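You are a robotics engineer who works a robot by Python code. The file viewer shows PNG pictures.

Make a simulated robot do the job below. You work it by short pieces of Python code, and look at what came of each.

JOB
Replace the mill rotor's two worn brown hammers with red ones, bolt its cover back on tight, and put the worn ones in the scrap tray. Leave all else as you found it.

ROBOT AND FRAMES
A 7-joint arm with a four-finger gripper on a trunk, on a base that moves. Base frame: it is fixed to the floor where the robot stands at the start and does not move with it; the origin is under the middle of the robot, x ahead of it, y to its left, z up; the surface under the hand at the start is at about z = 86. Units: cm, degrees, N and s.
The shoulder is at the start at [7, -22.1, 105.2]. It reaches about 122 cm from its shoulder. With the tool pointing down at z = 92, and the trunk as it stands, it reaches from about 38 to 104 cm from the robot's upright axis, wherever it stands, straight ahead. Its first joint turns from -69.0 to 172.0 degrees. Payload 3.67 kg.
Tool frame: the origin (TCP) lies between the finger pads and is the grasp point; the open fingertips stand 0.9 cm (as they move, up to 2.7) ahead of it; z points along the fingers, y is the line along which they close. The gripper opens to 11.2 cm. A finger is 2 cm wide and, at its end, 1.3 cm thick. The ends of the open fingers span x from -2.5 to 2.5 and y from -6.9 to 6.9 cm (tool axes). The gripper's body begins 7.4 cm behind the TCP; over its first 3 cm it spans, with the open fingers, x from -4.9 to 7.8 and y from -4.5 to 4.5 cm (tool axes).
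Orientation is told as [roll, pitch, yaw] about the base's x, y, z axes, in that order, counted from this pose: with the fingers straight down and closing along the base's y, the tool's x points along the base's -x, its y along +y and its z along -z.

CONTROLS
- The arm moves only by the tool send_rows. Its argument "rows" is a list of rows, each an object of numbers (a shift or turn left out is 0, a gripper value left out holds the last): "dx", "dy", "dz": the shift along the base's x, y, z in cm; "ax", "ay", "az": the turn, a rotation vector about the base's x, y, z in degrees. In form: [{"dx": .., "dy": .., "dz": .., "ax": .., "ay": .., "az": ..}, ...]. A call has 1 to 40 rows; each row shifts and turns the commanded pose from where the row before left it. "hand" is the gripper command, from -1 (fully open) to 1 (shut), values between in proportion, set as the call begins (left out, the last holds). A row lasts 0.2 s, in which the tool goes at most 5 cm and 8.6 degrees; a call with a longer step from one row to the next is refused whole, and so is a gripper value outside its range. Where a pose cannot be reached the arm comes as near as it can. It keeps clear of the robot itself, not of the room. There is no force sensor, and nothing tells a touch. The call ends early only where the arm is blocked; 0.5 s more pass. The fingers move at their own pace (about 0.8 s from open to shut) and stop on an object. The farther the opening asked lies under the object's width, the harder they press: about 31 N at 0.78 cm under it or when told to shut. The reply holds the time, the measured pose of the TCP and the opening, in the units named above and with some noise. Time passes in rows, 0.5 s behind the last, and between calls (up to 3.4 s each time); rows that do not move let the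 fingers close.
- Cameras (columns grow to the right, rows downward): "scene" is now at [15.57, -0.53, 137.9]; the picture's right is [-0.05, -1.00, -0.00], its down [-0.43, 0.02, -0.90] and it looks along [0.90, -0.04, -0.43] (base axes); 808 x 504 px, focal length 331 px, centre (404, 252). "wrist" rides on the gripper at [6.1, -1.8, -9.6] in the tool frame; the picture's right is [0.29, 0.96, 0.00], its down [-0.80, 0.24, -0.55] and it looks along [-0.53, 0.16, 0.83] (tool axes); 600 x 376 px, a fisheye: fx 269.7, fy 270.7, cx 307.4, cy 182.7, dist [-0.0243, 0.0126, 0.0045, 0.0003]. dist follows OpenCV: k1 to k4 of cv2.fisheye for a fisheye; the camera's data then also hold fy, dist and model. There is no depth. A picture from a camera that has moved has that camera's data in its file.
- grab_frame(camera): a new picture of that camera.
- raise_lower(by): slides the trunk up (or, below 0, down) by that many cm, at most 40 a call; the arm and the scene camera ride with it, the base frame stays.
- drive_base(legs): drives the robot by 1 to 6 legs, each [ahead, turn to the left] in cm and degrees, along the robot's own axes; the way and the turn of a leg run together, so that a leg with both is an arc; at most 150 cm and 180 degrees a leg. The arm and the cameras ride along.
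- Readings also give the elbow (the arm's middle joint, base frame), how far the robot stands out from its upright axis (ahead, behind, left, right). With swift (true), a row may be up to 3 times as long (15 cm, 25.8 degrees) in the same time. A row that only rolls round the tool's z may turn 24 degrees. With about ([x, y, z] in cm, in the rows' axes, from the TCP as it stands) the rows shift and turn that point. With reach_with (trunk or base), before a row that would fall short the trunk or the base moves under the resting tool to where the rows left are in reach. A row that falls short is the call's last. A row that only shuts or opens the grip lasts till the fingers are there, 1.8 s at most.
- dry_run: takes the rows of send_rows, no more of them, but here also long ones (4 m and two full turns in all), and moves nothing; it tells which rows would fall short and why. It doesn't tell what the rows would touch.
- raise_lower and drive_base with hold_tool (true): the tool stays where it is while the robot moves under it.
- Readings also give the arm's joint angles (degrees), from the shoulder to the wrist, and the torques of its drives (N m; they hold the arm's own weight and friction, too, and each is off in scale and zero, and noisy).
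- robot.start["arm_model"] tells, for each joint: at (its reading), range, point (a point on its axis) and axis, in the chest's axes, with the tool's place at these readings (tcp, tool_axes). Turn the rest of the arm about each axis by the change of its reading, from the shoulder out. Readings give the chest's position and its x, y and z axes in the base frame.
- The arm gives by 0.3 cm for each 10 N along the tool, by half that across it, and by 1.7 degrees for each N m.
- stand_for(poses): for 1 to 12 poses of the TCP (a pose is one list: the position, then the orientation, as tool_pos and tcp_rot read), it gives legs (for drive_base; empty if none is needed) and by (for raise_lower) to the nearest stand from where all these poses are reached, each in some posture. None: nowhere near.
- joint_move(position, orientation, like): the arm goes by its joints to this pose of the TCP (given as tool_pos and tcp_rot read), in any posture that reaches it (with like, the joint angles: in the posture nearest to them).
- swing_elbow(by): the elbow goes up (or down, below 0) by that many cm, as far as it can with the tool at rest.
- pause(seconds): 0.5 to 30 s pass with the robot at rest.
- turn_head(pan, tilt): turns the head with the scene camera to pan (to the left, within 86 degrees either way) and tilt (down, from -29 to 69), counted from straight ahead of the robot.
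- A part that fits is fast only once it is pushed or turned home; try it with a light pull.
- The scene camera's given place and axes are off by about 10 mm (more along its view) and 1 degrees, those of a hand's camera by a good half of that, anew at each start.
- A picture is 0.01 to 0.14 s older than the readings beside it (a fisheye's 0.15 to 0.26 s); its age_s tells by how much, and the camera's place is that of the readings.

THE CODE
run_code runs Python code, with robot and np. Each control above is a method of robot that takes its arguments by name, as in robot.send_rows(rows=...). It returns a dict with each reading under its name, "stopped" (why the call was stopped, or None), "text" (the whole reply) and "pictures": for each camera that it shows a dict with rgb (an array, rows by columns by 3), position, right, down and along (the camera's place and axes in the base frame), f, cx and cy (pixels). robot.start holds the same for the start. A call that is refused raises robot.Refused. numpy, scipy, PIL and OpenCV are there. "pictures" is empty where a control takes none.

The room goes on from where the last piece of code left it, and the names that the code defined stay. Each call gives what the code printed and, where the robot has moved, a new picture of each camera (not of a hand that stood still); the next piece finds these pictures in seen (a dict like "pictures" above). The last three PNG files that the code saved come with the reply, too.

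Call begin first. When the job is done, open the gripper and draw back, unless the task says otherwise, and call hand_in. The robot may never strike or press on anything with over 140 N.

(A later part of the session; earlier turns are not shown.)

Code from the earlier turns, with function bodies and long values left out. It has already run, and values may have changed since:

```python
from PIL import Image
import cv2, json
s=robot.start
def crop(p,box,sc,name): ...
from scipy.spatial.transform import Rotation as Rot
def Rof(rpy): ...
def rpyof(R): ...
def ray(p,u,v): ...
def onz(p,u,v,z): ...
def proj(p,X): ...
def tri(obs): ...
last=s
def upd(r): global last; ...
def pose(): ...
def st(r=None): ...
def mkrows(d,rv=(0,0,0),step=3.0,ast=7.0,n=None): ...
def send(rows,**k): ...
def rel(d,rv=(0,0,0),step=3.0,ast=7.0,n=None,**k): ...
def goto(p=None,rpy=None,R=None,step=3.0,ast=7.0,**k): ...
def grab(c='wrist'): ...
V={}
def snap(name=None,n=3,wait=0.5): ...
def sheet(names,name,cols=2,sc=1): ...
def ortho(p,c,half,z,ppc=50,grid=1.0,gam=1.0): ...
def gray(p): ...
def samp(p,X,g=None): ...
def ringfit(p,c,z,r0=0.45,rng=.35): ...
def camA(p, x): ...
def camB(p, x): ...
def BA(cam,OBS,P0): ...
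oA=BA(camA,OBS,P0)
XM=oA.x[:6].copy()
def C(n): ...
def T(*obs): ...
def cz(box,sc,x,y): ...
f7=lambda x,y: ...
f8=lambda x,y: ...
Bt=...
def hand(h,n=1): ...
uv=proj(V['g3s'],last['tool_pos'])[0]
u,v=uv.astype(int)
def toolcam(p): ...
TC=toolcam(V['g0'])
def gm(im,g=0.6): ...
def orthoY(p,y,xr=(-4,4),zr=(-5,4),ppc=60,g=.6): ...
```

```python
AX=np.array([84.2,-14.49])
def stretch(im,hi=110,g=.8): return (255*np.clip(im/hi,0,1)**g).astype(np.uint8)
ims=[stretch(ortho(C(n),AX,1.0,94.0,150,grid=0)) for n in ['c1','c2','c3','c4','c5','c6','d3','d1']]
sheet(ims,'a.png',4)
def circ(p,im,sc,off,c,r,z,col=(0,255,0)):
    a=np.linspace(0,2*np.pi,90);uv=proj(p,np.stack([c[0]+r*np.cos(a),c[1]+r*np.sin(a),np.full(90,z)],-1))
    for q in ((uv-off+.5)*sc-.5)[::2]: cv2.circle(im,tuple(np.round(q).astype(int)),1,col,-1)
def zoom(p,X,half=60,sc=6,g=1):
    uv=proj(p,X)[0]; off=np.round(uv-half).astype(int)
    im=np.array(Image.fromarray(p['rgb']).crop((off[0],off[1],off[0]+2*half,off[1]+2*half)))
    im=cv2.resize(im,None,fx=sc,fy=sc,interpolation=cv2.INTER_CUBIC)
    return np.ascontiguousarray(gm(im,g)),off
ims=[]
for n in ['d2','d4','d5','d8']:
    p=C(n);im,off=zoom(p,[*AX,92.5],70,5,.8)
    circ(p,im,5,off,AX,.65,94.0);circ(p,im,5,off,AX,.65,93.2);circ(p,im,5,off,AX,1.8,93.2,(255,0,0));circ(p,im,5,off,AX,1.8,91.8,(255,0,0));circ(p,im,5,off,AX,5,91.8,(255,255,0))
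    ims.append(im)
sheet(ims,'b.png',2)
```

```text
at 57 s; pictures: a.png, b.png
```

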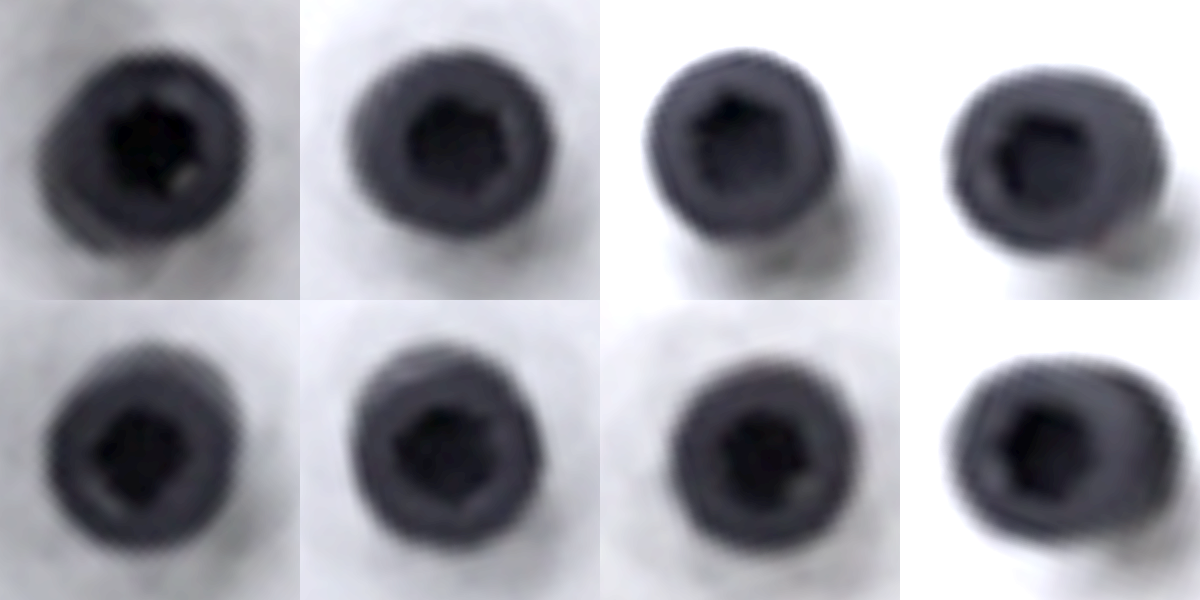

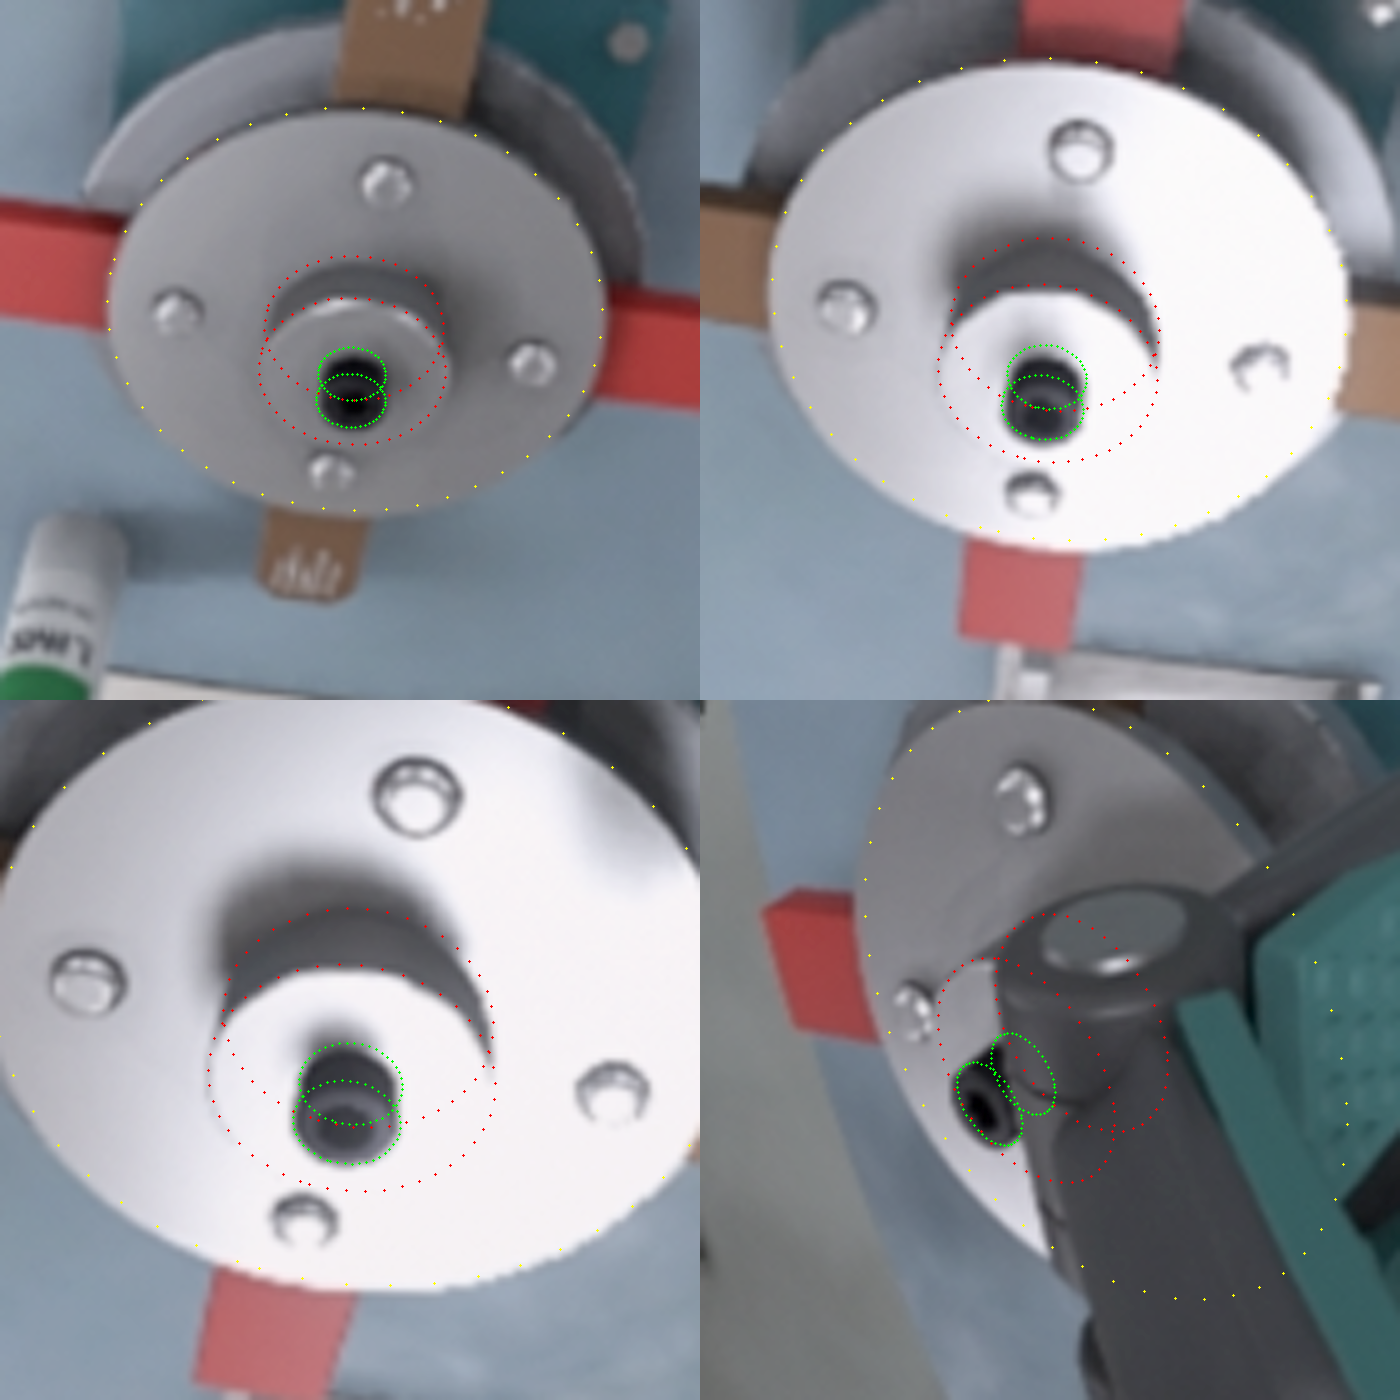

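```python
def settle(t=0.5): return upd(robot.pause(seconds=t))
def fine(p,rpy=None,R=None,tol=0.04,atol=0.25,it=4,step=3.0,ast=7.0,v=False):
    R=Rof(rpy) if rpy is not None else (R if R is not None else pose()[1])
    for i in range(it):
        r=goto(p,R=R,step=step,ast=ast)
        if r['stopped']: return r
        r=settle()
        P,Rc=pose();e=np.array(p)-P;a=Rot.from_matrix(R@Rc.T).as_rotvec(degrees=True)
        if v: print(i,e,a)
        if np.abs(e).max()<tol and np.abs(a).max()<atol: break
    return r
def wid(w,n=1): return hand(np.clip(1-w/5.6,-1,1),n)
def hexang(p,c=None,z=94.05,show=None):
    p=C(p);c=np.array(AX if c is None else c,float);g=gray(p)
    a=np.linspace(0,2*np.pi,72,endpoint=False);U=np.stack([np.cos(a),np.sin(a),0*a],-1)
    def sc(x):
        Cc=np.array([x[0],x[1],z]);return (np.minimum(samp(p,Cc+U*.25,g),60)-np.minimum(samp(p,Cc+U*.43,g),60)).mean()
    b=min((sc(c+[i,j]),c[0]+i,c[1]+j) for i in np.arange(-.2,.21,.02) for j in np.arange(-.2,.21,.02))
    Cc=np.array([b[1],b[2],z])
    h=sum((-samp(p,Cc+U*r_,g)*np.exp(6j*a)).mean() for r_ in(.30,.33,.36))
    return np.degrees(np.angle(h))/6,abs(h),Cc
for n in ['c1','c2','c3','c4','c5','c6','d3','d1']: print(n,hexang(n))
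wid(3.0)
fine([*AX,100],[0,0,0],v=True);snap('e0')
fine([*AX,96.15],[0,0,0],v=True,step=1);snap('e1');st()
sheet([gm(V[n]['rgb'][40:260,200:440],.8) for n in ['e0','e1']],'a.png',2,3)
```

```text
c1 (np.float64(-26.464789556202515), np.float64(0.9628300335213358), array([ 84.4 , -14.69,  94.05]))
c2 (np.float64(17.47483058453741), np.float64(1.035000625257695), array([ 84.  , -14.29,  94.05]))
c3 (np.float64(8.535293640522857), np.float64(2.8445075390628545), array([ 84.4 , -14.67,  94.05]))
c4 (np.float64(-15.872301304554576), np.float64(1.6339732159387468), array([ 84.3 , -14.29,  94.05]))
c5 (np.float64(22.15240473538834), np.float64(0.7878817122637244), array([ 84.4 , -14.29,  94.05]))
c6 (np.float64(26.508414654145316), np.float64(1.156152458728071), array([ 84.4 , -14.69,  94.05]))
d3 (np.float64(-20.069397376070388), np.float64(1.4261701660976596), array([ 84.  , -14.31,  94.05]))
d1 (np.float64(-6.336898788919156), np.float64(1.5520833598934223), array([ 84.34, -14.31,  94.05]))
0 [0.07 0.03 0.17] [0.  0.1 0.1]
1 [ 0.05 -0.14 -0.13] [0.  0.1 0.2]
2 [-0.03  0.16  0.  ] [-0.   0.1 -0.4]
3 [-0.02  0.1   0.  ] [-0.1 -0.4  0.1]
0 [-0.03 -0.07 -0.02] [ 0.1 -0.   0.2]
1 [ 0.12 -0.06  0.01] [ 0.   0.  -0.4]
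2 [-0.02  0.1  -0.02] [-0.1  0.   0. ]
3 [-0.25  0.07 -0.03] [0.  0.  0.1]
t 68.4 pos [84.45, -14.56, 96.18] rot [0.0, 0.0, -0.1] w 3.0 q [152.1, 13.3, 19.7, 113.1, -28.4, -47.2, 32.3] tq [33.15, -4.54, 4.82, -10.91, 0.21, 0.29, 0.04]
at 68 s; pictures: scene, wrist, a.png
```

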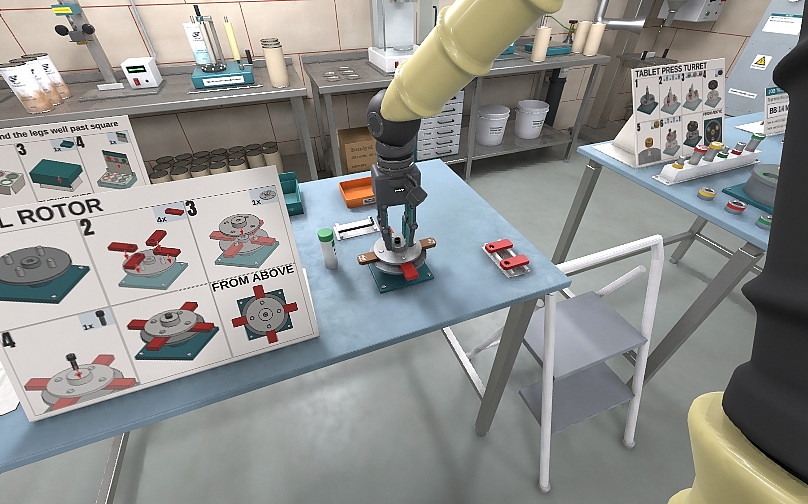

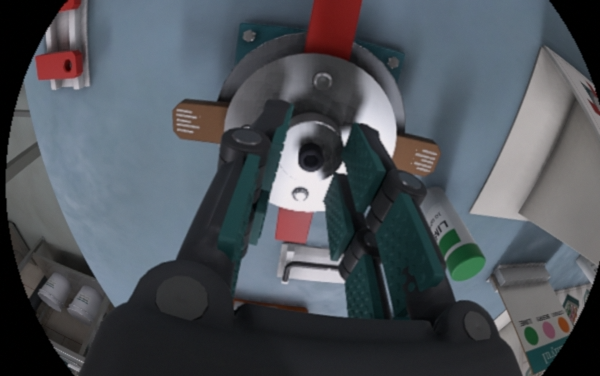

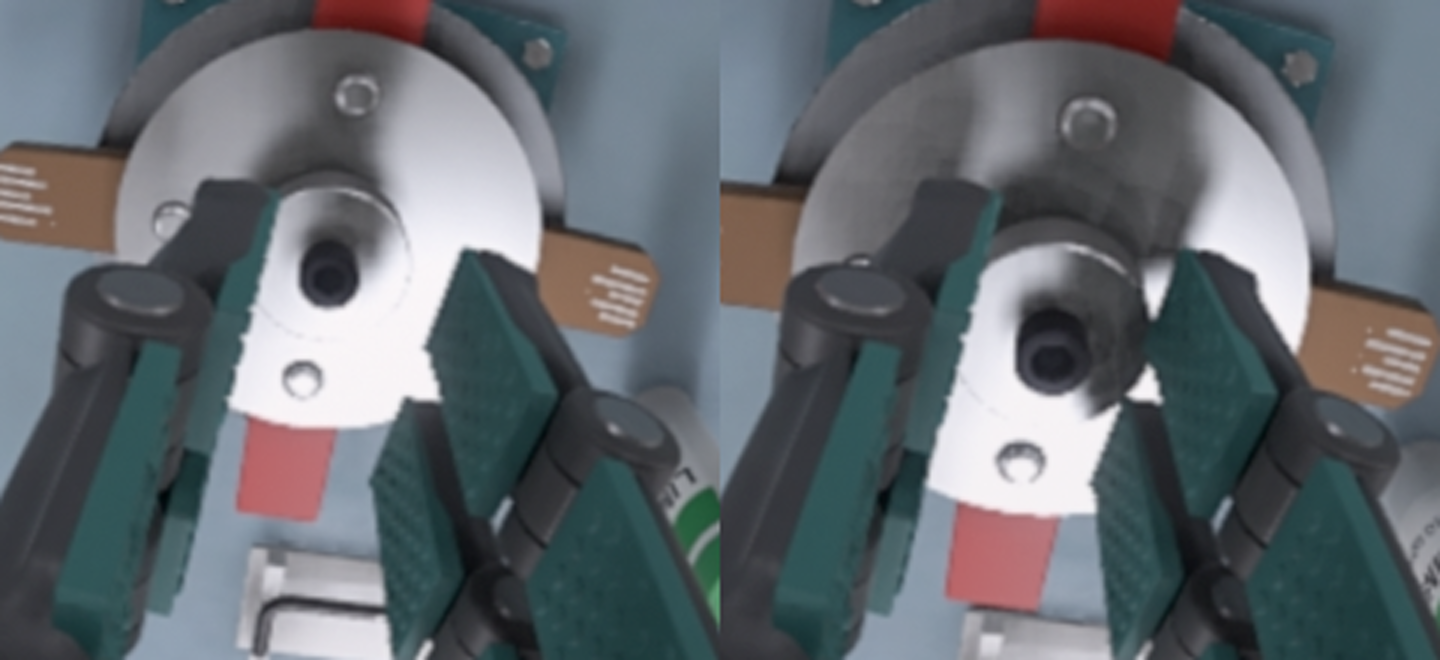

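```python
def locate(p,z=92.03,pins=(0,2)):
    # apparent offset of the pins => reading minus truth
    q=C(p);PP=[(87.79,-14.08),(83.8,-10.92),(80.62,-14.89),(84.61,-18.08)];o=[]
    for i in pins:
        uv,f=ringfit(q,PP[i],z,r0=.46,rng=.42);o.append(onz(q,*uv,z)[:2]-PP[i])
    return np.array(o)
rel([0,0,3])
for d in [(0,0,0),(0,0,0),(0,0,0),(.1,0,0),(.1,0,0),(.1,0,0),(-.1,0,0),(-.1,0,0),(-.1,0,0),(0,.1,0),(0,.1,0),(0,-.1,0),(0,-.1,0)]:
    r=rel(d);a=r['tool_pos'];p=snap(n=1);o=locate(p)
    print(d,a,last['tool_pos'],last['tcp_rot'],'app',o.ravel(),'true',p['P'][:2]-o.mean(0),'cam',p['position'],last['joint angles'])
```

```text
(0, 0, 0) [84.22, -14.44, 99.07] [84.22, -14.44, 99.07] [-0.5, 0.0, -0.1] app [-0.07  0.14 -0.08 -0.03] true [ 84.3  -14.49] cam [ 78.24 -16.14 108.62] [154.2, 13.7, 20.3, 112.1, -27.7, -50.4, 31.8]
(0, 0, 0) [84.22, -14.44, 99.06] [84.22, -14.45, 99.06] [-0.5, 0.0, -0.1] app [-0.08  0.13 -0.1  -0.05] true [ 84.31 -14.49] cam [ 78.24 -16.15 108.61] [154.2, 13.7, 20.3, 112.1, -27.7, -50.4, 31.8]
(0, 0, 0) [84.22, -14.45, 99.06] [84.22, -14.45, 99.06] [-0.5, 0.0, -0.1] app [-0.07  0.13 -0.08 -0.05] true [ 84.3  -14.49] cam [ 78.24 -16.15 108.61] [154.2, 13.7, 20.3, 112.1, -27.7, -50.4, 31.8]
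(0.1, 0, 0) [84.45, -14.54, 99.02] [84.44, -14.54, 99.16] [-0.5, 0.0, -0.1] app [-0.01  0.02 -0.05 -0.12] true [ 84.47 -14.49] cam [ 78.33 -16.22 108.55] [154.1, 13.7, 20.3, 111.9, -27.6, -50.5, 31.7]
(0.1, 0, 0) [84.62, -14.6, 99.11] [84.6, -14.61, 99.12] [-0.5, 0.0, -0.1] app [ 0.01 -0.09 -0.02 -0.23] true [ 84.6  -14.45] cam [ 78.44 -16.14 108.58] [153.9, 13.6, 20.3, 111.7, -27.6, -50.5, 31.7]
(0.1, 0, 0) [84.77, -14.56, 99.05] [84.77, -14.57, 99.04] [-0.5, 0.0, -0.1] app [ 0.04  0.    0.05 -0.14] true [ 84.72 -14.5 ] cam [ 78.59 -16.25 108.49] [153.8, 13.6, 20.3, 111.5, -27.6, -50.6, 31.6]
(-0.1, 0, 0) [84.65, -14.58, 99.19] [84.62, -14.61, 99.05] [-0.5, 0.0, -0.1] app [-0.02 -0.03 -0.03 -0.18] true [ 84.65 -14.51] cam [ 78.39 -16.24 108.61] [154.0, 13.7, 20.2, 111.7, -27.6, -50.5, 31.6]
(-0.1, 0, 0) [84.46, -14.5, 99.09] [84.46, -14.5, 99.1] [-0.5, 0.0, -0.1] app [-0.01  0.11 -0.05 -0.06] true [ 84.49 -14.53] cam [ 78.42 -16.25 108.61] [154.1, 13.7, 20.2, 111.9, -27.6, -50.5, 31.6]
(-0.1, 0, 0) [84.31, -14.41, 99.23] [84.33, -14.43, 99.21] [-0.5, 0.0, -0.1] app [ 0.    0.13 -0.27  0.15] true [ 84.47 -14.57] cam [ 78.3  -16.2  108.54] [154.1, 13.6, 20.2, 112.0, -27.5, -50.4, 31.7]
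(0, 0.1, 0) [84.33, -14.44, 99.21] [84.33, -14.43, 99.21] [-0.5, 0.0, -0.1] app [0.   0.13 0.17 0.05] true [ 84.25 -14.52] cam [ 78.3  -16.2  108.54] [154.1, 13.6, 20.2, 112.0, -27.5, -50.4, 31.7]
(0, 0.1, 0) [84.3, -14.42, 99.13] [84.3, -14.42, 99.13] [-0.5, 0.0, -0.1] app [-0.02 -0.02  0.21 -0.1 ] true [ 84.21 -14.36] cam [ 78.06 -16.15 108.56] [154.2, 13.5, 20.3, 112.0, -27.4, -50.4, 31.8]
(0, -0.1, 0) [84.3, -14.42, 99.12] [84.3, -14.42, 99.12] [-0.5, 0.0, -0.1] app [-0.02 -0.02 -0.11  0.18] true [ 84.37 -14.5 ] cam [ 78.06 -16.15 108.55] [154.2, 13.5, 20.3, 112.0, -27.4, -50.4, 31.8]
(0, -0.1, 0) [84.32, -14.41, 99.15] [84.32, -14.41, 99.16] [-0.5, 0.0, -0.1] app [0.02 0.12 0.19 0.03] true [ 84.21 -14.49] cam [ 78.27 -16.21 108.57] [154.3, 13.6, 20.2, 112.1, -27.5, -50.4, 31.7]
at 83 s; pictures: scene, wrist
```

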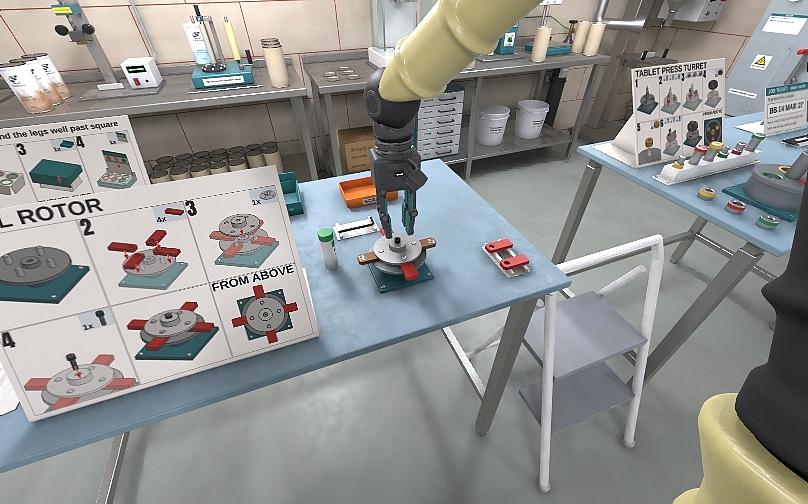

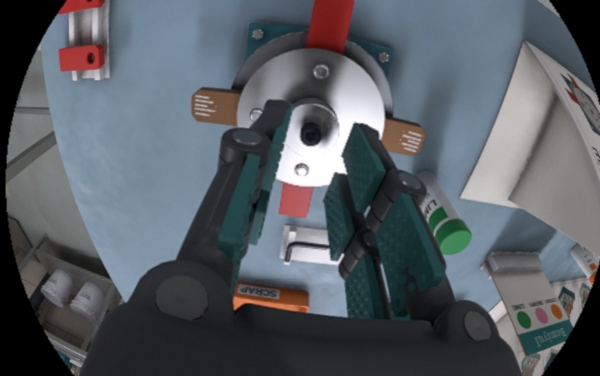

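```python
CP=np.array([84.34,-14.52,99.12]);CR=Rof([-0.2,0,-0.1])
LOG=[]
def send(rows,about=None,**k):
    global CP,CR
    r=None
    for i in range(0,len(rows),40):
        ch=rows[i:i+40]
        kk=dict(k)
        if about is not None: kk['about']=[float(x) for x in CR@about]
        r=upd(robot.send_rows(rows=ch,**kk))
        for w in ch:
            d=np.array([w.get(a,0) for a in('dx','dy','dz')]);Rr=Rot.from_rotvec([w.get(a,0) for a in('ax','ay','az')],degrees=True).as_matrix()
            if about is None: CP=CP+d;CR=Rr@CR
            else:
                q=CP+CR@about+d;CR=Rr@CR;CP=q-CR@about
        if r['stopped']:
            print(r['text']);CP,CR=pose();break
        P,R=pose();LOG.append(np.r_[P-CP,Rot.from_matrix(R@CR.T).as_rotvec(degrees=True)])
    return r
def goto(p=None,rpy=None,R=None,step=3.0,ast=7.0,**k):
    if p is None: p=CP
    if R is None: R=CR if rpy is None else Rof(rpy)
    return rel(np.array(p)-CP,Rot.from_matrix(R@CR.T).as_rotvec(degrees=True),step,ast,**k)
def st():
    P,R=pose()
    print('t',last['clock'],'cmd',CP,rpyof(CR),'err',P-CP,Rot.from_matrix(R@CR.T).as_rotvec(degrees=True),'w',last['grip_width'],'q',last['joint angles'],'tq',last['joint torques'])
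def hexang(p,c=None,z=94.05):
    p=C(p);c=np.array(AX if c is None else c,float);g=gray(p)
    a=np.linspace(0,2*np.pi,72,endpoint=False);U=np.stack([np.cos(a),np.sin(a),0*a],-1)
    def sc(x):
        Cc=np.array([x[0],x[1],z]);return (samp(p,Cc+U*.25,g)-np.minimum(samp(p,Cc+U*.43,g),np.median(samp(p,Cc+U*.43,g)))).mean()+.5*np.std(samp(p,Cc+U*.45,g))
    b=min((sc(c+[i,j]),c[0]+i,c[1]+j) for i in np.arange(-.2,.21,.02) for j in np.arange(-.2,.21,.02))
    Cc=np.array([b[1],b[2],z])
    h=sum((-samp(p,Cc+U*r_,g)*np.exp(6j*a)).mean() for r_ in(.30,.33,.36))
    return round(float(np.degrees(np.angle(h))/6),1),round(float(abs(h)),1),Cc
for n in ['c1','c2','c3','c4','c5','c6','d3','d1','e0','e1']: print(n,hexang(n))
goto([*AX,96.15],[0,0,0],step=1);st()
ims=[]
for w in [1.5,1.1,0.7,0.35]:
    wid(w);p=snap(n=1);print(w,last['grip_width']);st();ims.append(gm(p['rgb'][90:230,240:400],.7))
sheet(ims,'a.png',2,4)
```

```text
c1 (10.2, 1.9, array([ 84.22, -14.47,  94.05]))
c2 (11.8, 1.5, array([ 84.24, -14.51,  94.05]))
c3 (9.3, 1.8, array([ 84.22, -14.43,  94.05]))
c4 (21.8, 1.5, array([ 84.12, -14.45,  94.05]))
c5 (12.4, 0.2, array([ 84.18, -14.43,  94.05]))
c6 (11.5, 1.6, array([ 84.18, -14.45,  94.05]))
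d3 (20.8, 1.4, array([ 84.14, -14.57,  94.05]))
d1 (21.1, 2.4, array([ 84.18, -14.49,  94.05]))
e0 (13.0, 1.6, array([ 84.26, -14.49,  94.05]))
e1 (-19.0, 0.9, array([ 84.38, -14.45,  94.05]))
t 83.7 cmd [ 84.2  -14.49  96.15] [ 0.  0. -0.] err [-0.08  0.15  0.15] [ 0.1 -0.1  0. ] w 3.0 q [152.2, 13.7, 20.1, 113.3, -29.0, -47.3, 33.0] tq [32.69, -4.64, 4.54, -11.16, 0.18, 0.34, 0.08]
1.5 1.49
t 84.7 cmd [ 84.2  -14.49  96.15] [ 0.  0. -0.] err [0.01 0.13 0.05] [ 0.1 -0.1  0. ] w 1.49 q [152.2, 13.7, 20.0, 113.3, -29.0, -47.3, 32.9] tq [32.43, -4.79, 5.57, -11.93, 0.23, 0.25, -0.02]
1.1 1.11
t 85.8 cmd [ 84.2  -14.49  96.15] [ 0.  0. -0.] err [0.02 0.1  0.03] [ 0.1 -0.1  0. ] w 1.11 q [152.2, 13.8, 20.0, 113.3, -29.0, -47.3, 32.9] tq [32.71, -5.07, 4.87, -11.54, 0.3, 0.41, 0.02]
0.7 0.67
t 87.1 cmd [ 84.2  -14.49  96.15] [ 0.  0. -0.] err [0.02 0.1  0.05] [ 0.1 -0.1  0. ] w 0.67 q [152.2, 13.8, 20.0, 113.3, -29.0, -47.3, 32.8] tq [31.4, -4.4, 5.09, -10.58, 0.44, 0.24, -0.03]
0.35 0.49
t 88.2 cmd [ 84.2  -14.49  96.15] [ 0.  0. -0.] err [0.01 0.15 0.05] [-0.1 -0.2  0.1] w 0.49 q [152.3, 13.7, 20.0, 113.3, -29.1, -47.3, 32.8] tq [31.46, -6.36, 6.92, -10.01, 1.02, 0.56, 0.12]
at 88 s; pictures: scene, wrist, a.png
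```

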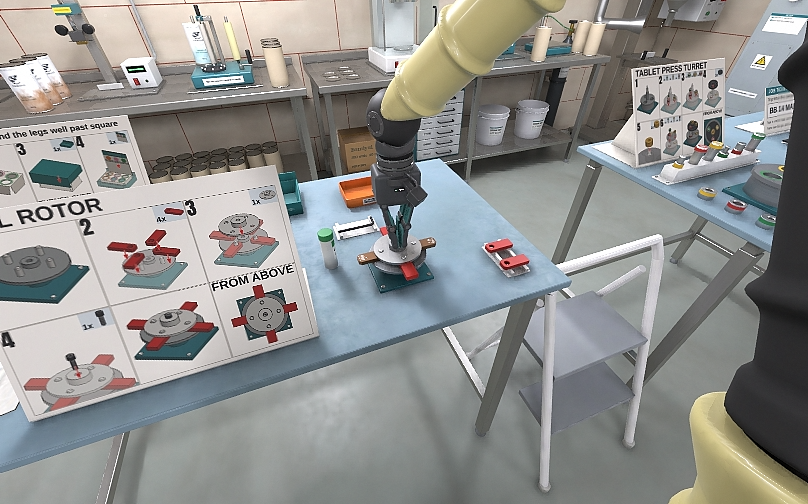

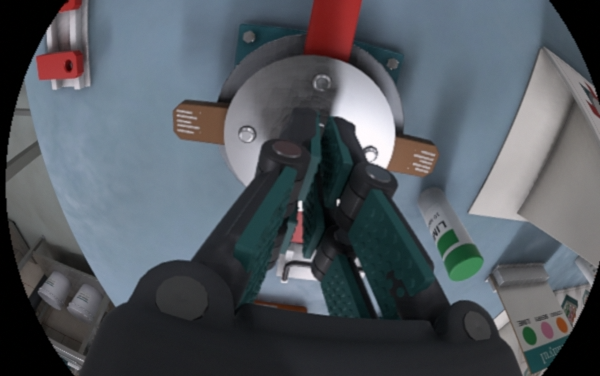

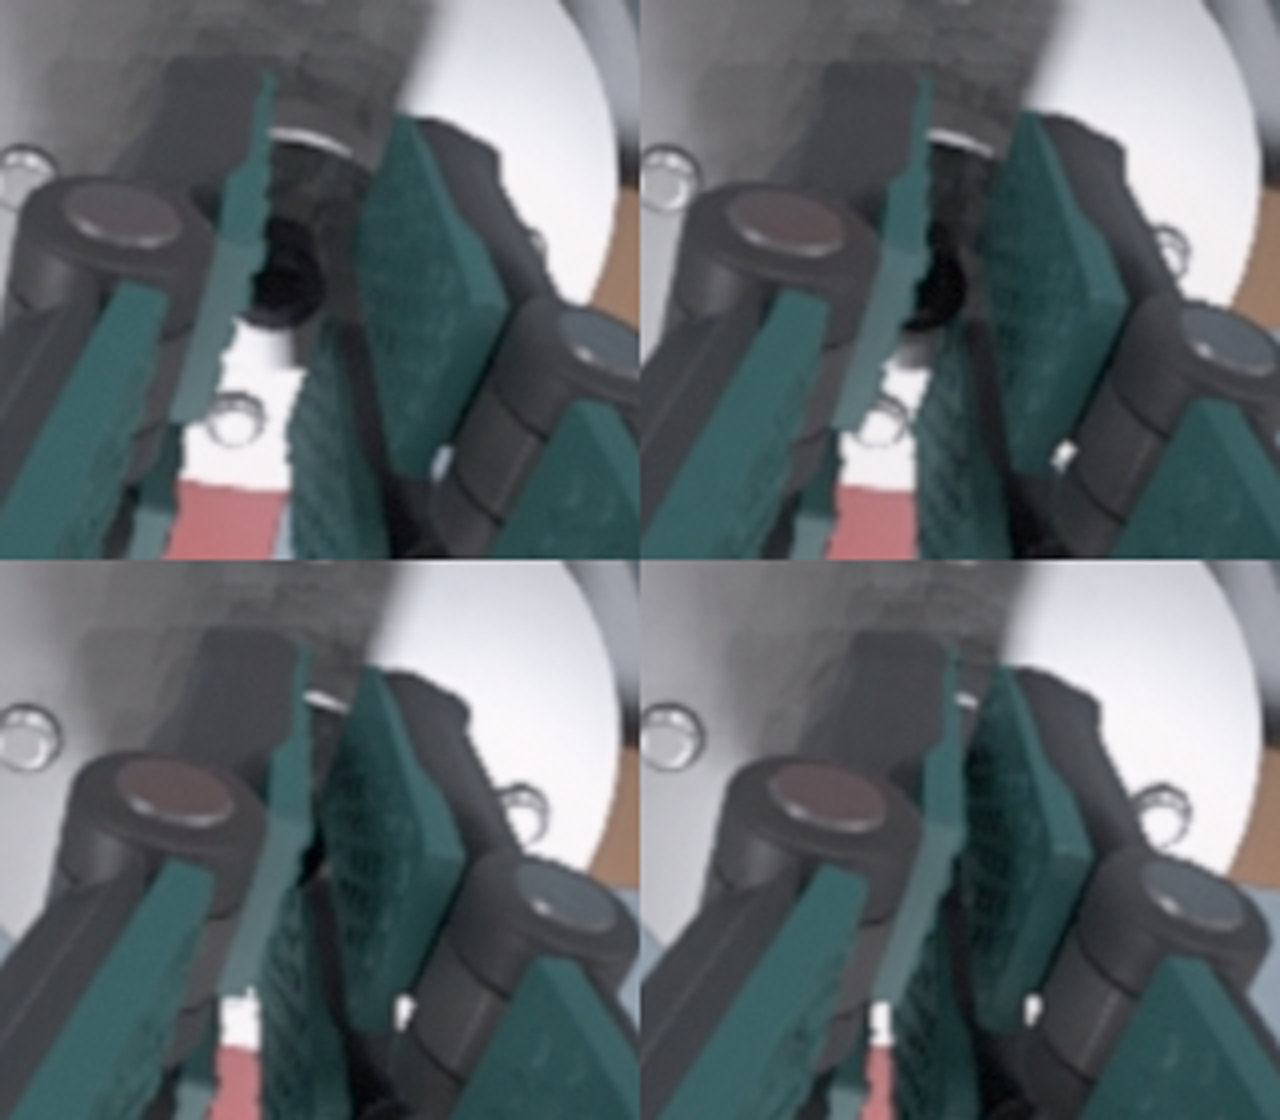

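```python
AM=s['arm_model']
def FK(q):
    Rm=np.eye(3);t=np.zeros(3);axs=[];pts=[]
    for i in range(7):
        a=Rm@np.array(AM['axis'][i]);a/=np.linalg.norm(a);p_=Rm@np.array(AM['point'][i])+t
        axs.append(a);pts.append(p_)
        Ri=Rot.from_rotvec(a*np.radians(q[i]-AM['at'][i])).as_matrix()
        Rm=Ri@Rm;t=Ri@(t-p_)+p_
    return Rm@np.array(AM['tcp'])+t,Rm@np.array(AM['tool_axes']).T,np.array(axs),np.array(pts)
def tq(n=3):
    a=[last['joint torques']]
    for i in range(n-1): a.append(settle()['joint torques'])
    return np.mean(a,0)
SIG=np.array([.8,.7,.7,.5,.06,.06,.06])
def force(dt,tip=(0,0,2.5),q=None):
    # force that the tool exerts on the world at tip (base axes)
    P,R,axs,pts=FK(last['joint angles'] if q is None else q);X=P+R@np.array(tip)
    J=np.cross(axs,(X-pts)/100)
    return np.linalg.lstsq(J/SIG[:,None],np.array(dt)/SIG,rcond=None)[0]
T0=np.array([32.6,-4.8,5.0,-11.5,.24,.33,.03])
print(force(tq()-T0))
hand(1);st();print(force(tq()-T0))
rel([0,-.08,0]);st();print(force(tq()-T0))
for i in range(6):
    rel([0,0,0],[0,0,4]);t=tq(2);st();print('F',force(t-T0),'t7',t[6])
```

```text
[-2.07  3.53 -1.78]
t 89.6 cmd [ 84.2  -14.49  96.15] [ 0.  0. -0.] err [0.01 0.15 0.07] [-0.1 -0.2 -0. ] w 0.49 q [152.3, 13.7, 20.0, 113.3, -29.1, -47.3, 32.9] tq [30.64, -5.53, 7.14, -9.28, 0.91, 0.33, -0.02]
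[-1.86  3.68 -2.47]
t 90.9 cmd [ 84.2  -14.57  96.15] [ 0.  0. -0.] err [0.01 0.23 0.07] [-0.1 -0.2 -0. ] w 0.49 q [152.3, 13.7, 20.0, 113.3, -29.0, -47.3, 32.8] tq [30.42, -4.38, 3.56, -11.03, 0.18, 0.34, 0.1]
[-0.18 -0.02 -3.29]
t 92.9 cmd [ 84.2  -14.57  96.15] [0. 0. 4.] err [0.02 0.22 0.08] [ 0.12 -0.29 -0.1 ] w 0.45 q [152.0, 14.6, 20.7, 113.3, -30.1, -47.8, 29.8] tq [31.04, -4.45, 4.99, -9.87, 0.1, 0.46, -0.04]
F [ 0.2  -0.6  -2.82] t7 0.045
t 93.9 cmd [ 84.2  -14.57  96.15] [0. 0. 8.] err [0.02 0.22 0.08] [ 0.23 -0.17 -0.2 ] w 0.38 q [151.7, 15.3, 21.3, 113.3, -31.2, -48.2, 27.0] tq [30.87, -6.02, 6.14, -10.38, 0.2, 0.57, -0.02]
F [ 0.41  0.02 -2.88] t7 -0.05
t 94.9 cmd [ 84.2  -14.57  96.15] [ 0.  0. 12.] err [0.02 0.22 0.08] [ 0.14 -0.17  0.  ] w 0.38 q [151.4, 16.1, 22.0, 113.3, -32.5, -48.7, 23.8] tq [30.97, -4.75, 5.0, -10.37, 0.19, 0.15, -0.06]
F [-0.14 -1.19 -2.3 ] t7 -0.08499999999999999
t 96.0 cmd [ 84.2  -14.57  96.15] [ 0.  0. 16.] err [0.02 0.22 0.08] [ 0.34 -0.11  0.1 ] w 0.38 q [151.0, 16.9, 22.7, 113.3, -33.6, -49.2, 20.5] tq [31.4, -7.57, 5.98, -10.07, 0.2, 0.35, -0.02]
F [ 0.04 -0.34 -2.58] t7 -0.08499999999999999
t 96.9 cmd [ 84.2  -14.57  96.15] [ 0.  0. 20.] err [0.02 0.22 0.08] [ 0.16 -0.15  0.  ] w 0.38 q [150.7, 17.6, 23.4, 113.3, -34.7, -49.6, 17.6] tq [30.64, -5.89, 6.58, -10.0, 0.19, 0.37, -0.03]
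F [ 0.01  0.   -3.28] t7 -0.045
t 98.0 cmd [ 84.2  -14.57  96.15] [ 0.  0. 24.] err [0.02 0.22 0.09] [ 0.21 -0.23  0.1 ] w 0.38 q [150.4, 18.4, 24.1, 113.2, -35.8, -50.2, 14.4] tq [31.08, -5.76, 5.49, -9.16, 0.02, 0.42, -0.03]
F [ 0.75 -0.57 -3.68] t7 -0.045
at 98 s; pictures: scene, wrist
```

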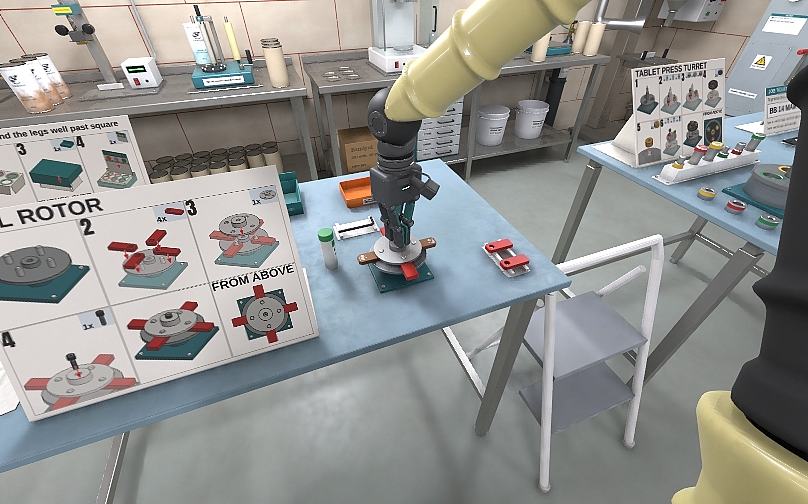

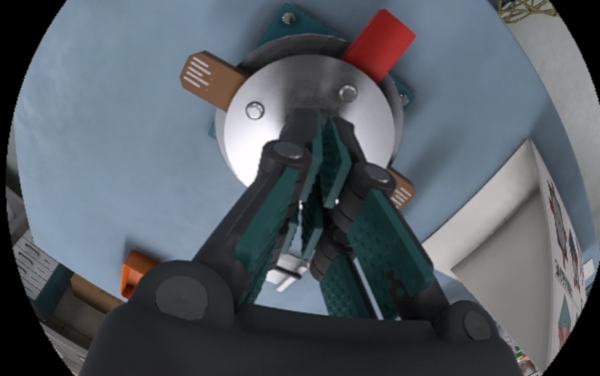

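```python
rel([0,0,0],[0,0,6]);st()
wid(3.0);st()
goto([AX[0]+2.5,AX[1]+.0,97.5],[0,0,0],step=1);st()
snap('f0',n=3);print(hexang('f0'))
goto([AX[0]+1,AX[1]+.0,96.8],[0,15,0],step=1);st()
snap('f1',n=3);print(hexang('f1'))
sheet([stretch(ortho(C(n),AX,1.0,94.05,200,grid=0),90) for n in ['c3','e0','f0','f1']],'a.png',4)
```

```text
t 98.5 cmd [ 84.2  -14.57  96.15] [ 0.  0. 30.] err [0.02 0.22 0.09] [ 0.19 -0.12 -0.1 ] w 0.38 q [149.9, 19.4, 25.1, 113.2, -37.3, -50.9, 9.8] tq [31.72, -6.94, 7.63, -10.35, 0.27, 0.24, 0.01]
t 99.0 cmd [ 84.2  -14.57  96.15] [ 0.  0. 30.] err [0.04 0.13 0.15] [ 0.27 -0.07  0.1 ] w 3.0 q [149.8, 19.4, 25.1, 113.3, -37.3, -50.9, 9.8] tq [32.97, -6.61, 7.22, -10.75, 0.26, 0.33, -0.1]
t 100.4 cmd [ 86.7  -14.49  97.5 ] [ 0.  0. -0.] err [ 0.    0.09 -0.02] [ 0.1 -0.2  0.2] w 3.0 q [151.0, 13.9, 20.8, 109.4, -28.8, -50.2, 31.6] tq [33.4, -4.14, 6.79, -12.03, 0.22, 0.29, 0.05]
(-23.3, 0.6, array([ 84.3 , -14.49,  94.05]))
t 102.0 cmd [ 85.2  -14.49  96.8 ] [ 0. 15.  0.] err [ 0.04 -0.06 -0.02] [ 0.29 -0.3  -0.08] w 3.0 q [146.0, 14.9, 22.6, 103.7, -22.6, -65.0, 27.8] tq [35.55, -4.37, 7.08, -11.72, 0.47, -0.1, -0.06]
(-29.9, 0.7, array([ 84.26, -14.43,  94.05]))
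at 103 s; pictures: scene, wrist, a.png
```

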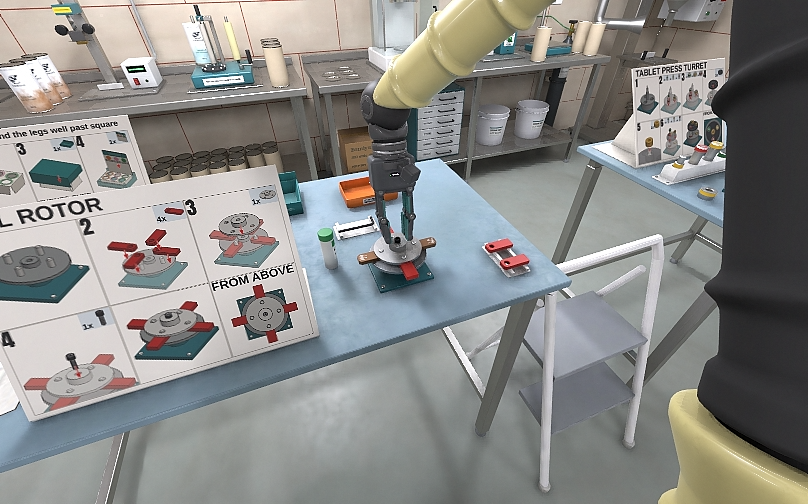

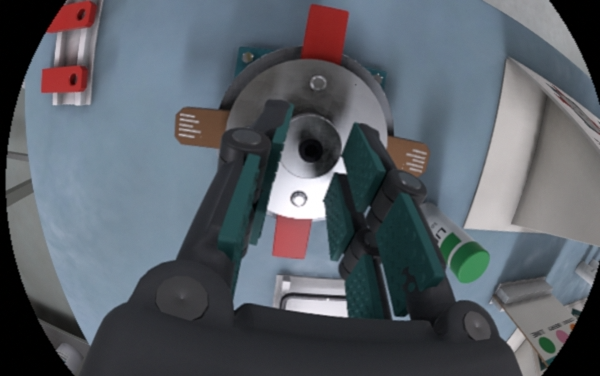

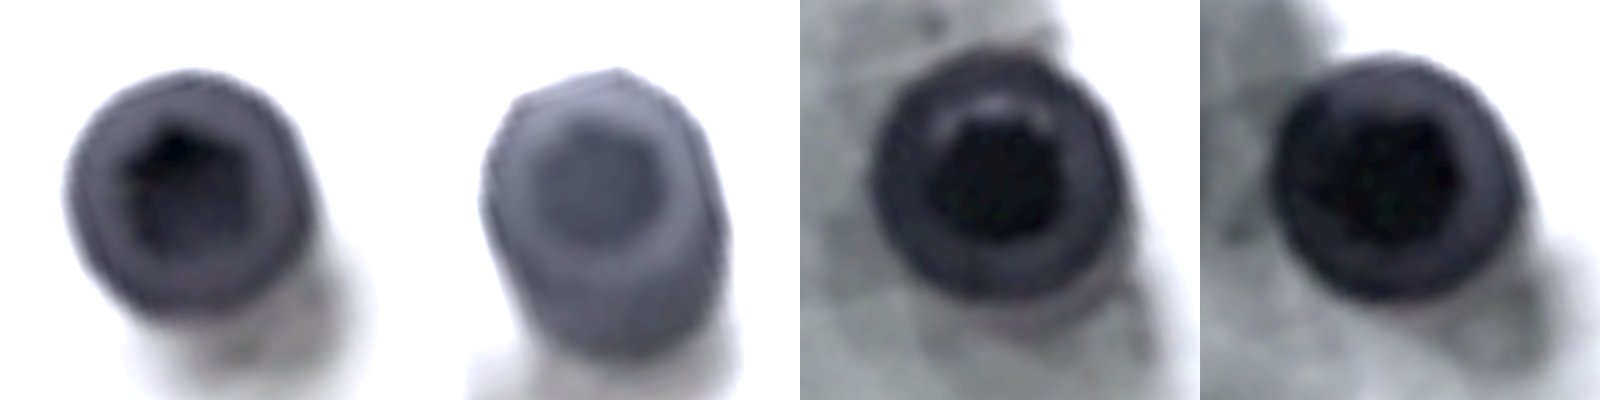

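```python
GD=[]   # free-air torque data
def feats(q):
    P,R,axs,pts=FK(q);Rm=np.eye(3);Rs=[]
    for i in range(7):
        Rm=Rot.from_rotvec(axs[i]*np.radians(q[i]-AM['at'][i])).as_matrix()@Rm;Rs.append(Rm)
    g=np.array([0,0,9.81]);F=np.zeros((7,28))
    for j in range(7):
        for i in range(j,7):
            F[j,4*i]=axs[j]@np.cross((pts[i]-pts[j])/100,g)
            for k in range(3): F[j,4*i+1+k]=axs[j]@np.cross(Rs[i][:,k]*.1,g)
    return F
def free(r=None):
    r=r or last;GD.append((list(r['joint angles']),list(r['joint torques'])))
def gfit():
    global GW
    Fs=np.array([feats(q) for q,t in GD]);Ts=np.array([t for q,t in GD])
    A=(Fs/SIG[None,:,None]).reshape(-1,28);b=(Ts/SIG).ravel()
    Z=np.tile(np.eye(7),(len(GD),1))
    w=np.linalg.solve(np.c_[A,Z].T@np.c_[A,Z]+np.diag([.05]*28+[.5]*7),np.c_[A,Z].T@b)
    GW=[]
    for j in range(7):
        Aj=np.c_[Fs[:,j],np.ones(len(GD))]/SIG[j];w0=np.r_[w[:28],w[28+j]*SIG[j]]
        GW.append(w0+np.linalg.solve(Aj.T@Aj+np.diag([30.]*28+[1]),Aj.T@(Ts[:,j]/SIG[j]-Aj@w0)))
    print('gfit',len(GD),np.std([t-grav(q) for q,t in GD],0))
def grav(q):
    F=feats(q);return np.array([np.r_[F[j],1]@GW[j] for j in range(7)])
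def FT(n=2,tip=(0,0,2.5)):
    d=tq(n)-grav(last['joint angles']);return np.r_[force(d,tip),-d[6]]
def roll(a,dz=0,**k):
    n=int(np.ceil(abs(a)/15));return rel([0,0,dz],[0,0,a],n=n,**k)
AXc=np.array([84.2,-14.57])
goto([*AXc,96.25],[0,0,0],step=1);free();free(settle())
for a in [30]*5+[20]+[-30]*10:
    roll(a);free();free(settle())
st();gfit()
hand(1);print(last['grip_width'],FT())
for i in range(10):
    roll(30,.005);print(round(rpyof(CR)[2]),last['grip_width'],FT(),LOG[-1])
wid(3);st()
```

```text
t 125.2 cmd [ 84.2  -14.57  96.25] [   0.    0. -130.] err [-0.    0.   -0.12] [-0.01  0.14 -0.  ] w 3.0 q [156.6, -12.6, -0.3, 113.0, 16.9, -44.6, 122.5] tq [31.25, 7.49, -6.07, -11.71, 0.3, 0.36, -0.11]
gfit 34 [0.5  0.74 0.42 0.46 0.07 0.07 0.07]
0.5 [ 0.32 -0.79 -0.01  0.14]
-100 0.44 [ 0.74 -0.45 -1.24  0.03] [-0.04 -0.02 -0.09 -0.12 -0.08  0.1 ]
-70 0.4 [ 0.59 -1.37 -0.85 -0.03] [-0.04 -0.01 -0.09 -0.28 -0.1  -0.1 ]
-40 0.4 [ 0.46 -0.45  0.09 -0.04] [ 0.07  0.12  0.2  -0.12 -0.29  0.  ]
-10 0.4 [-0.02 -0.88  0.31  0.08] [ 0.07  0.11  0.2   0.08 -0.12  0.3 ]
20 0.4 [ 0.16 -1.35 -2.14 -0.02] [ 0.07  0.12  0.21 -0.15 -0.16 -0.2 ]
50 0.4 [ 1.44 -1.74 -3.08 -0.07] [ 0.07  0.11  0.22  0.15 -0.13 -0.2 ]
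80 0.4 [ 0.44 -3.1  -2.96 -0.05] [ 0.07  0.11  0.23 -0.03 -0.2  -0.  ]
110 0.4 [ 1.45 -2.32 -3.54 -0.08] [ 0.1   0.02  0.15  0.03 -0.09  0.4 ]
140 0.4 [ 1.05 -2.66 -2.54 -0.03] [ 0.1   0.02  0.16  0.15 -0.13 -0.1 ]
170 0.4 [ 1.36 -2.75 -3.52  0.02] [ 0.1   0.02  0.16  0.18 -0.13 -0.2 ]
t 139.6 cmd [ 84.2  -14.57  96.3 ] [  0.   0. 170.] err [ 0.02  0.06 -0.05] [ 0.18 -0.13 -0.2 ] w 3.0 q [133.3, 38.2, 51.0, 113.3, -61.9, -70.5, -111.3] tq [36.07, -11.5, 16.32, -7.56, 0.23, 0.48, 0.05]
at 140 s; pictures: scene, wrist
```

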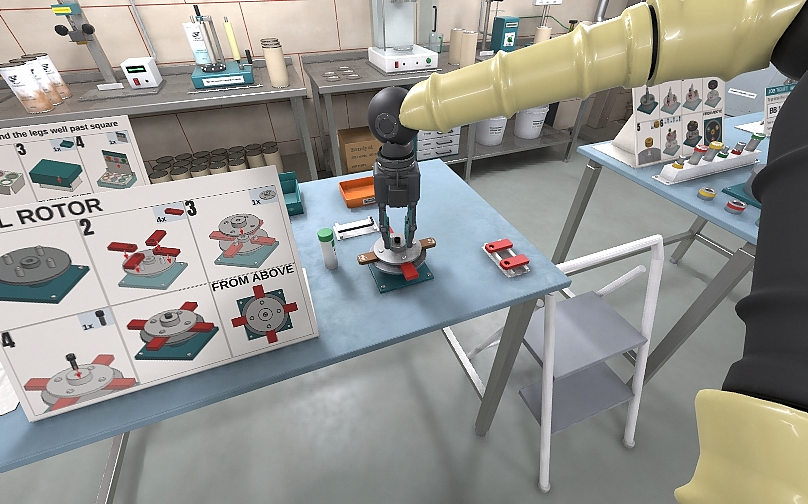

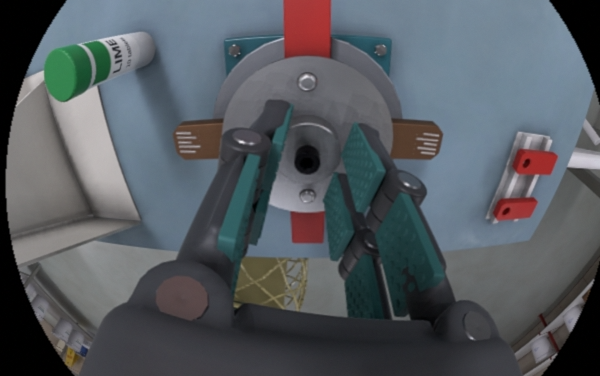

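```python
def dry(p,rpy=None,R=None):
    R=Rof(rpy) if R is None else R
    rows=mkrows(np.array(p)-CP,Rot.from_matrix(R@CR.T).as_rotvec(degrees=True),5,8)
    return robot.dry_run(rows=rows[:40])['text']
rel([0,0,4]);roll(-80);hand(-1);free()
print(dry([84.2,-17.5,97],[0,-45,90]))
goto([84.2,-17.5,100],[0,-45,90]);free();goto([84.2,-17.5,96.5]);st();free()
snap('h0');free()
def sideim(n,zs=(93.25,94.05),half=50,sc=8):
    p=C(n);im,off=zoom(p,[*AX,93.6],half,sc,.7)
    for z in zs: circ(p,im,sc,off,AX,.65,z)
    circ(p,im,sc,off,AX,1.8,93.25,(255,0,0));circ(p,im,sc,off,AX,1.8,91.9,(255,0,0))
    return im
sheet([sideim('h0'),zoom(C('h0'),[*AX,93.6],50,8,.7)[0]],'a.png')
```

```text
every row is in reach
t 145.8 cmd [ 84.2 -17.5  96.5] [  0. -45.  90.] err [-0.06  0.02  0.  ] [ 0.2  -0.28 -0.08] w 11.15 q [129.6, 58.2, 48.6, 114.2, -33.7, -48.1, -63.3] tq [31.91, -18.08, 17.91, -4.24, 0.89, 0.82, 0.12]
at 146 s; pictures: scene, wrist, a.png
```

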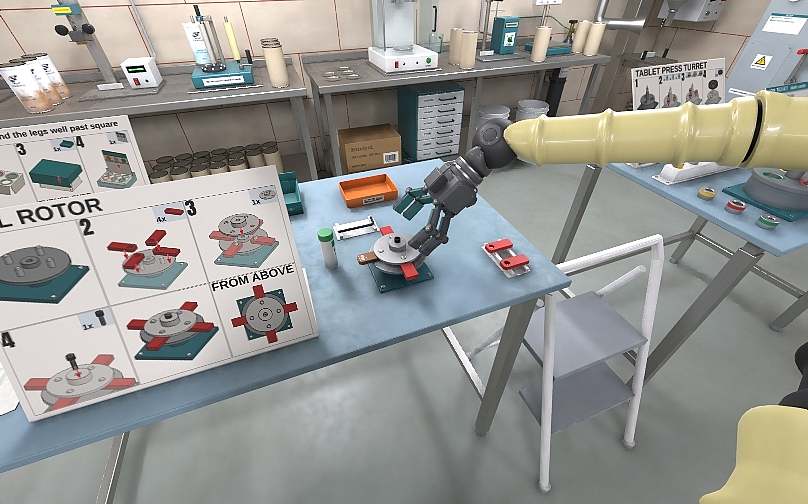

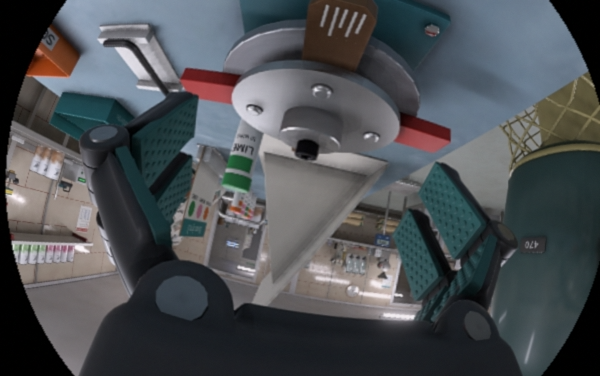

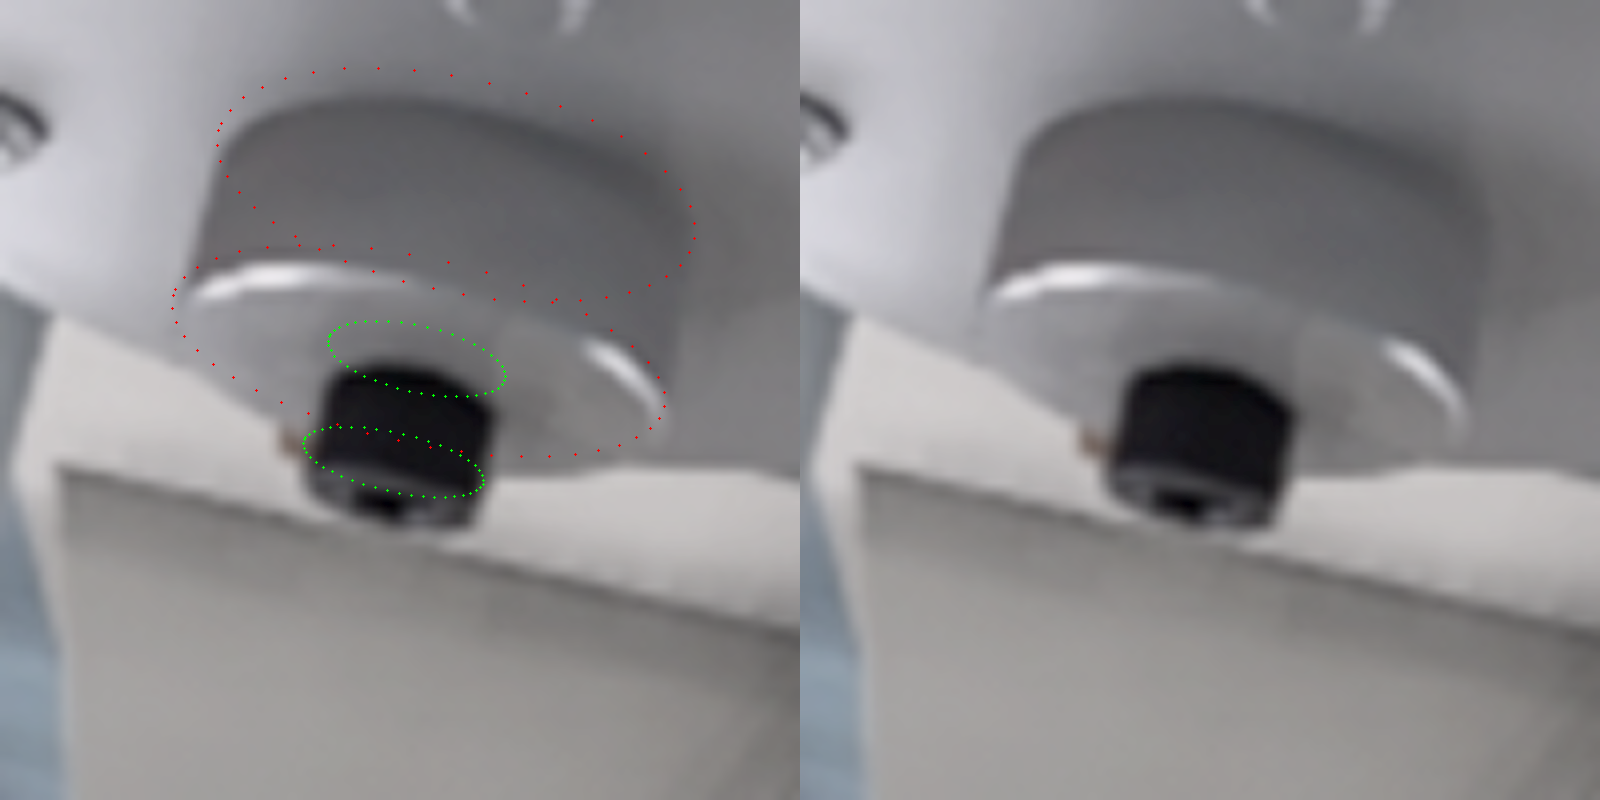

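```python
TURN=330.
goto([84.2,-17.5,100]);goto([*AXc,100],[0,0,90]);free();wid(3)
roll(-90);free();roll(-130);free();gfit()
def stroke(pitch=.125):
    global TURN
    z=96.25+pitch*TURN/360
    goto([*AXc,z],step=1.5);settle();f0=FT(2)
    hand(1);w0=last['grip_width'];f1=FT(2)
    roll(150,pitch*150/360);f2=FT(1);roll(150,pitch*150/360);TURN+=300
    f3=FT(2);rel([0,0,.2]);f4=FT(3);w1=last['grip_width']
    print(TURN,'z',round(CP[2],2),w0,w1,'\n free',f0,'grip',f1,'mid',f2,'end',f3,'pull',f4)
    return f3,f4
def back():
    rel([0,0,-.2]);wid(3);free();roll(-150);free();roll(-150);free()
for i in range(2):
    f3,f4=stroke()
    if f4[2]-f3[2]<2: print('may be free');break
    back()
st()
```

```text
gfit 41 [0.48 0.7  0.42 0.45 0.07 0.08 0.07]
630.0 z 96.67 0.45 0.34 
 free [ 0.08 -0.06  0.43 -0.01] grip [-0.12  0.34 -0.44 -0.04] mid [ 0.6  -3.78  1.12 -0.02] end [ 1.72 -1.67 -1.01  0.09] pull [ 3.3  -2.94  4.53  0.02]
930.0 z 96.77 0.38 0.38 
 free [-0.4   0.39  0.81 -0.03] grip [ 0.09 -3.25 -0.23  0.05] mid [ 0.78 -4.92  3.03 -0.04] end [ 0.6  -6.    2.67 -0.04] pull [ 1.8  -3.74  6.93 -0.04]
t 186.7 cmd [ 84.2  -14.57  96.57] [   0.    0. -130.] err [ 0.03 -0.04  0.24] [ 0.12  0.29 -0.3 ] w 3.0 q [157.0, -10.5, 1.1, 112.9, 13.2, -44.6, 126.0] tq [30.74, 6.31, -5.22, -12.32, 0.25, 0.4, -0.03]
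at 187 s; pictures: scene, wrist
```

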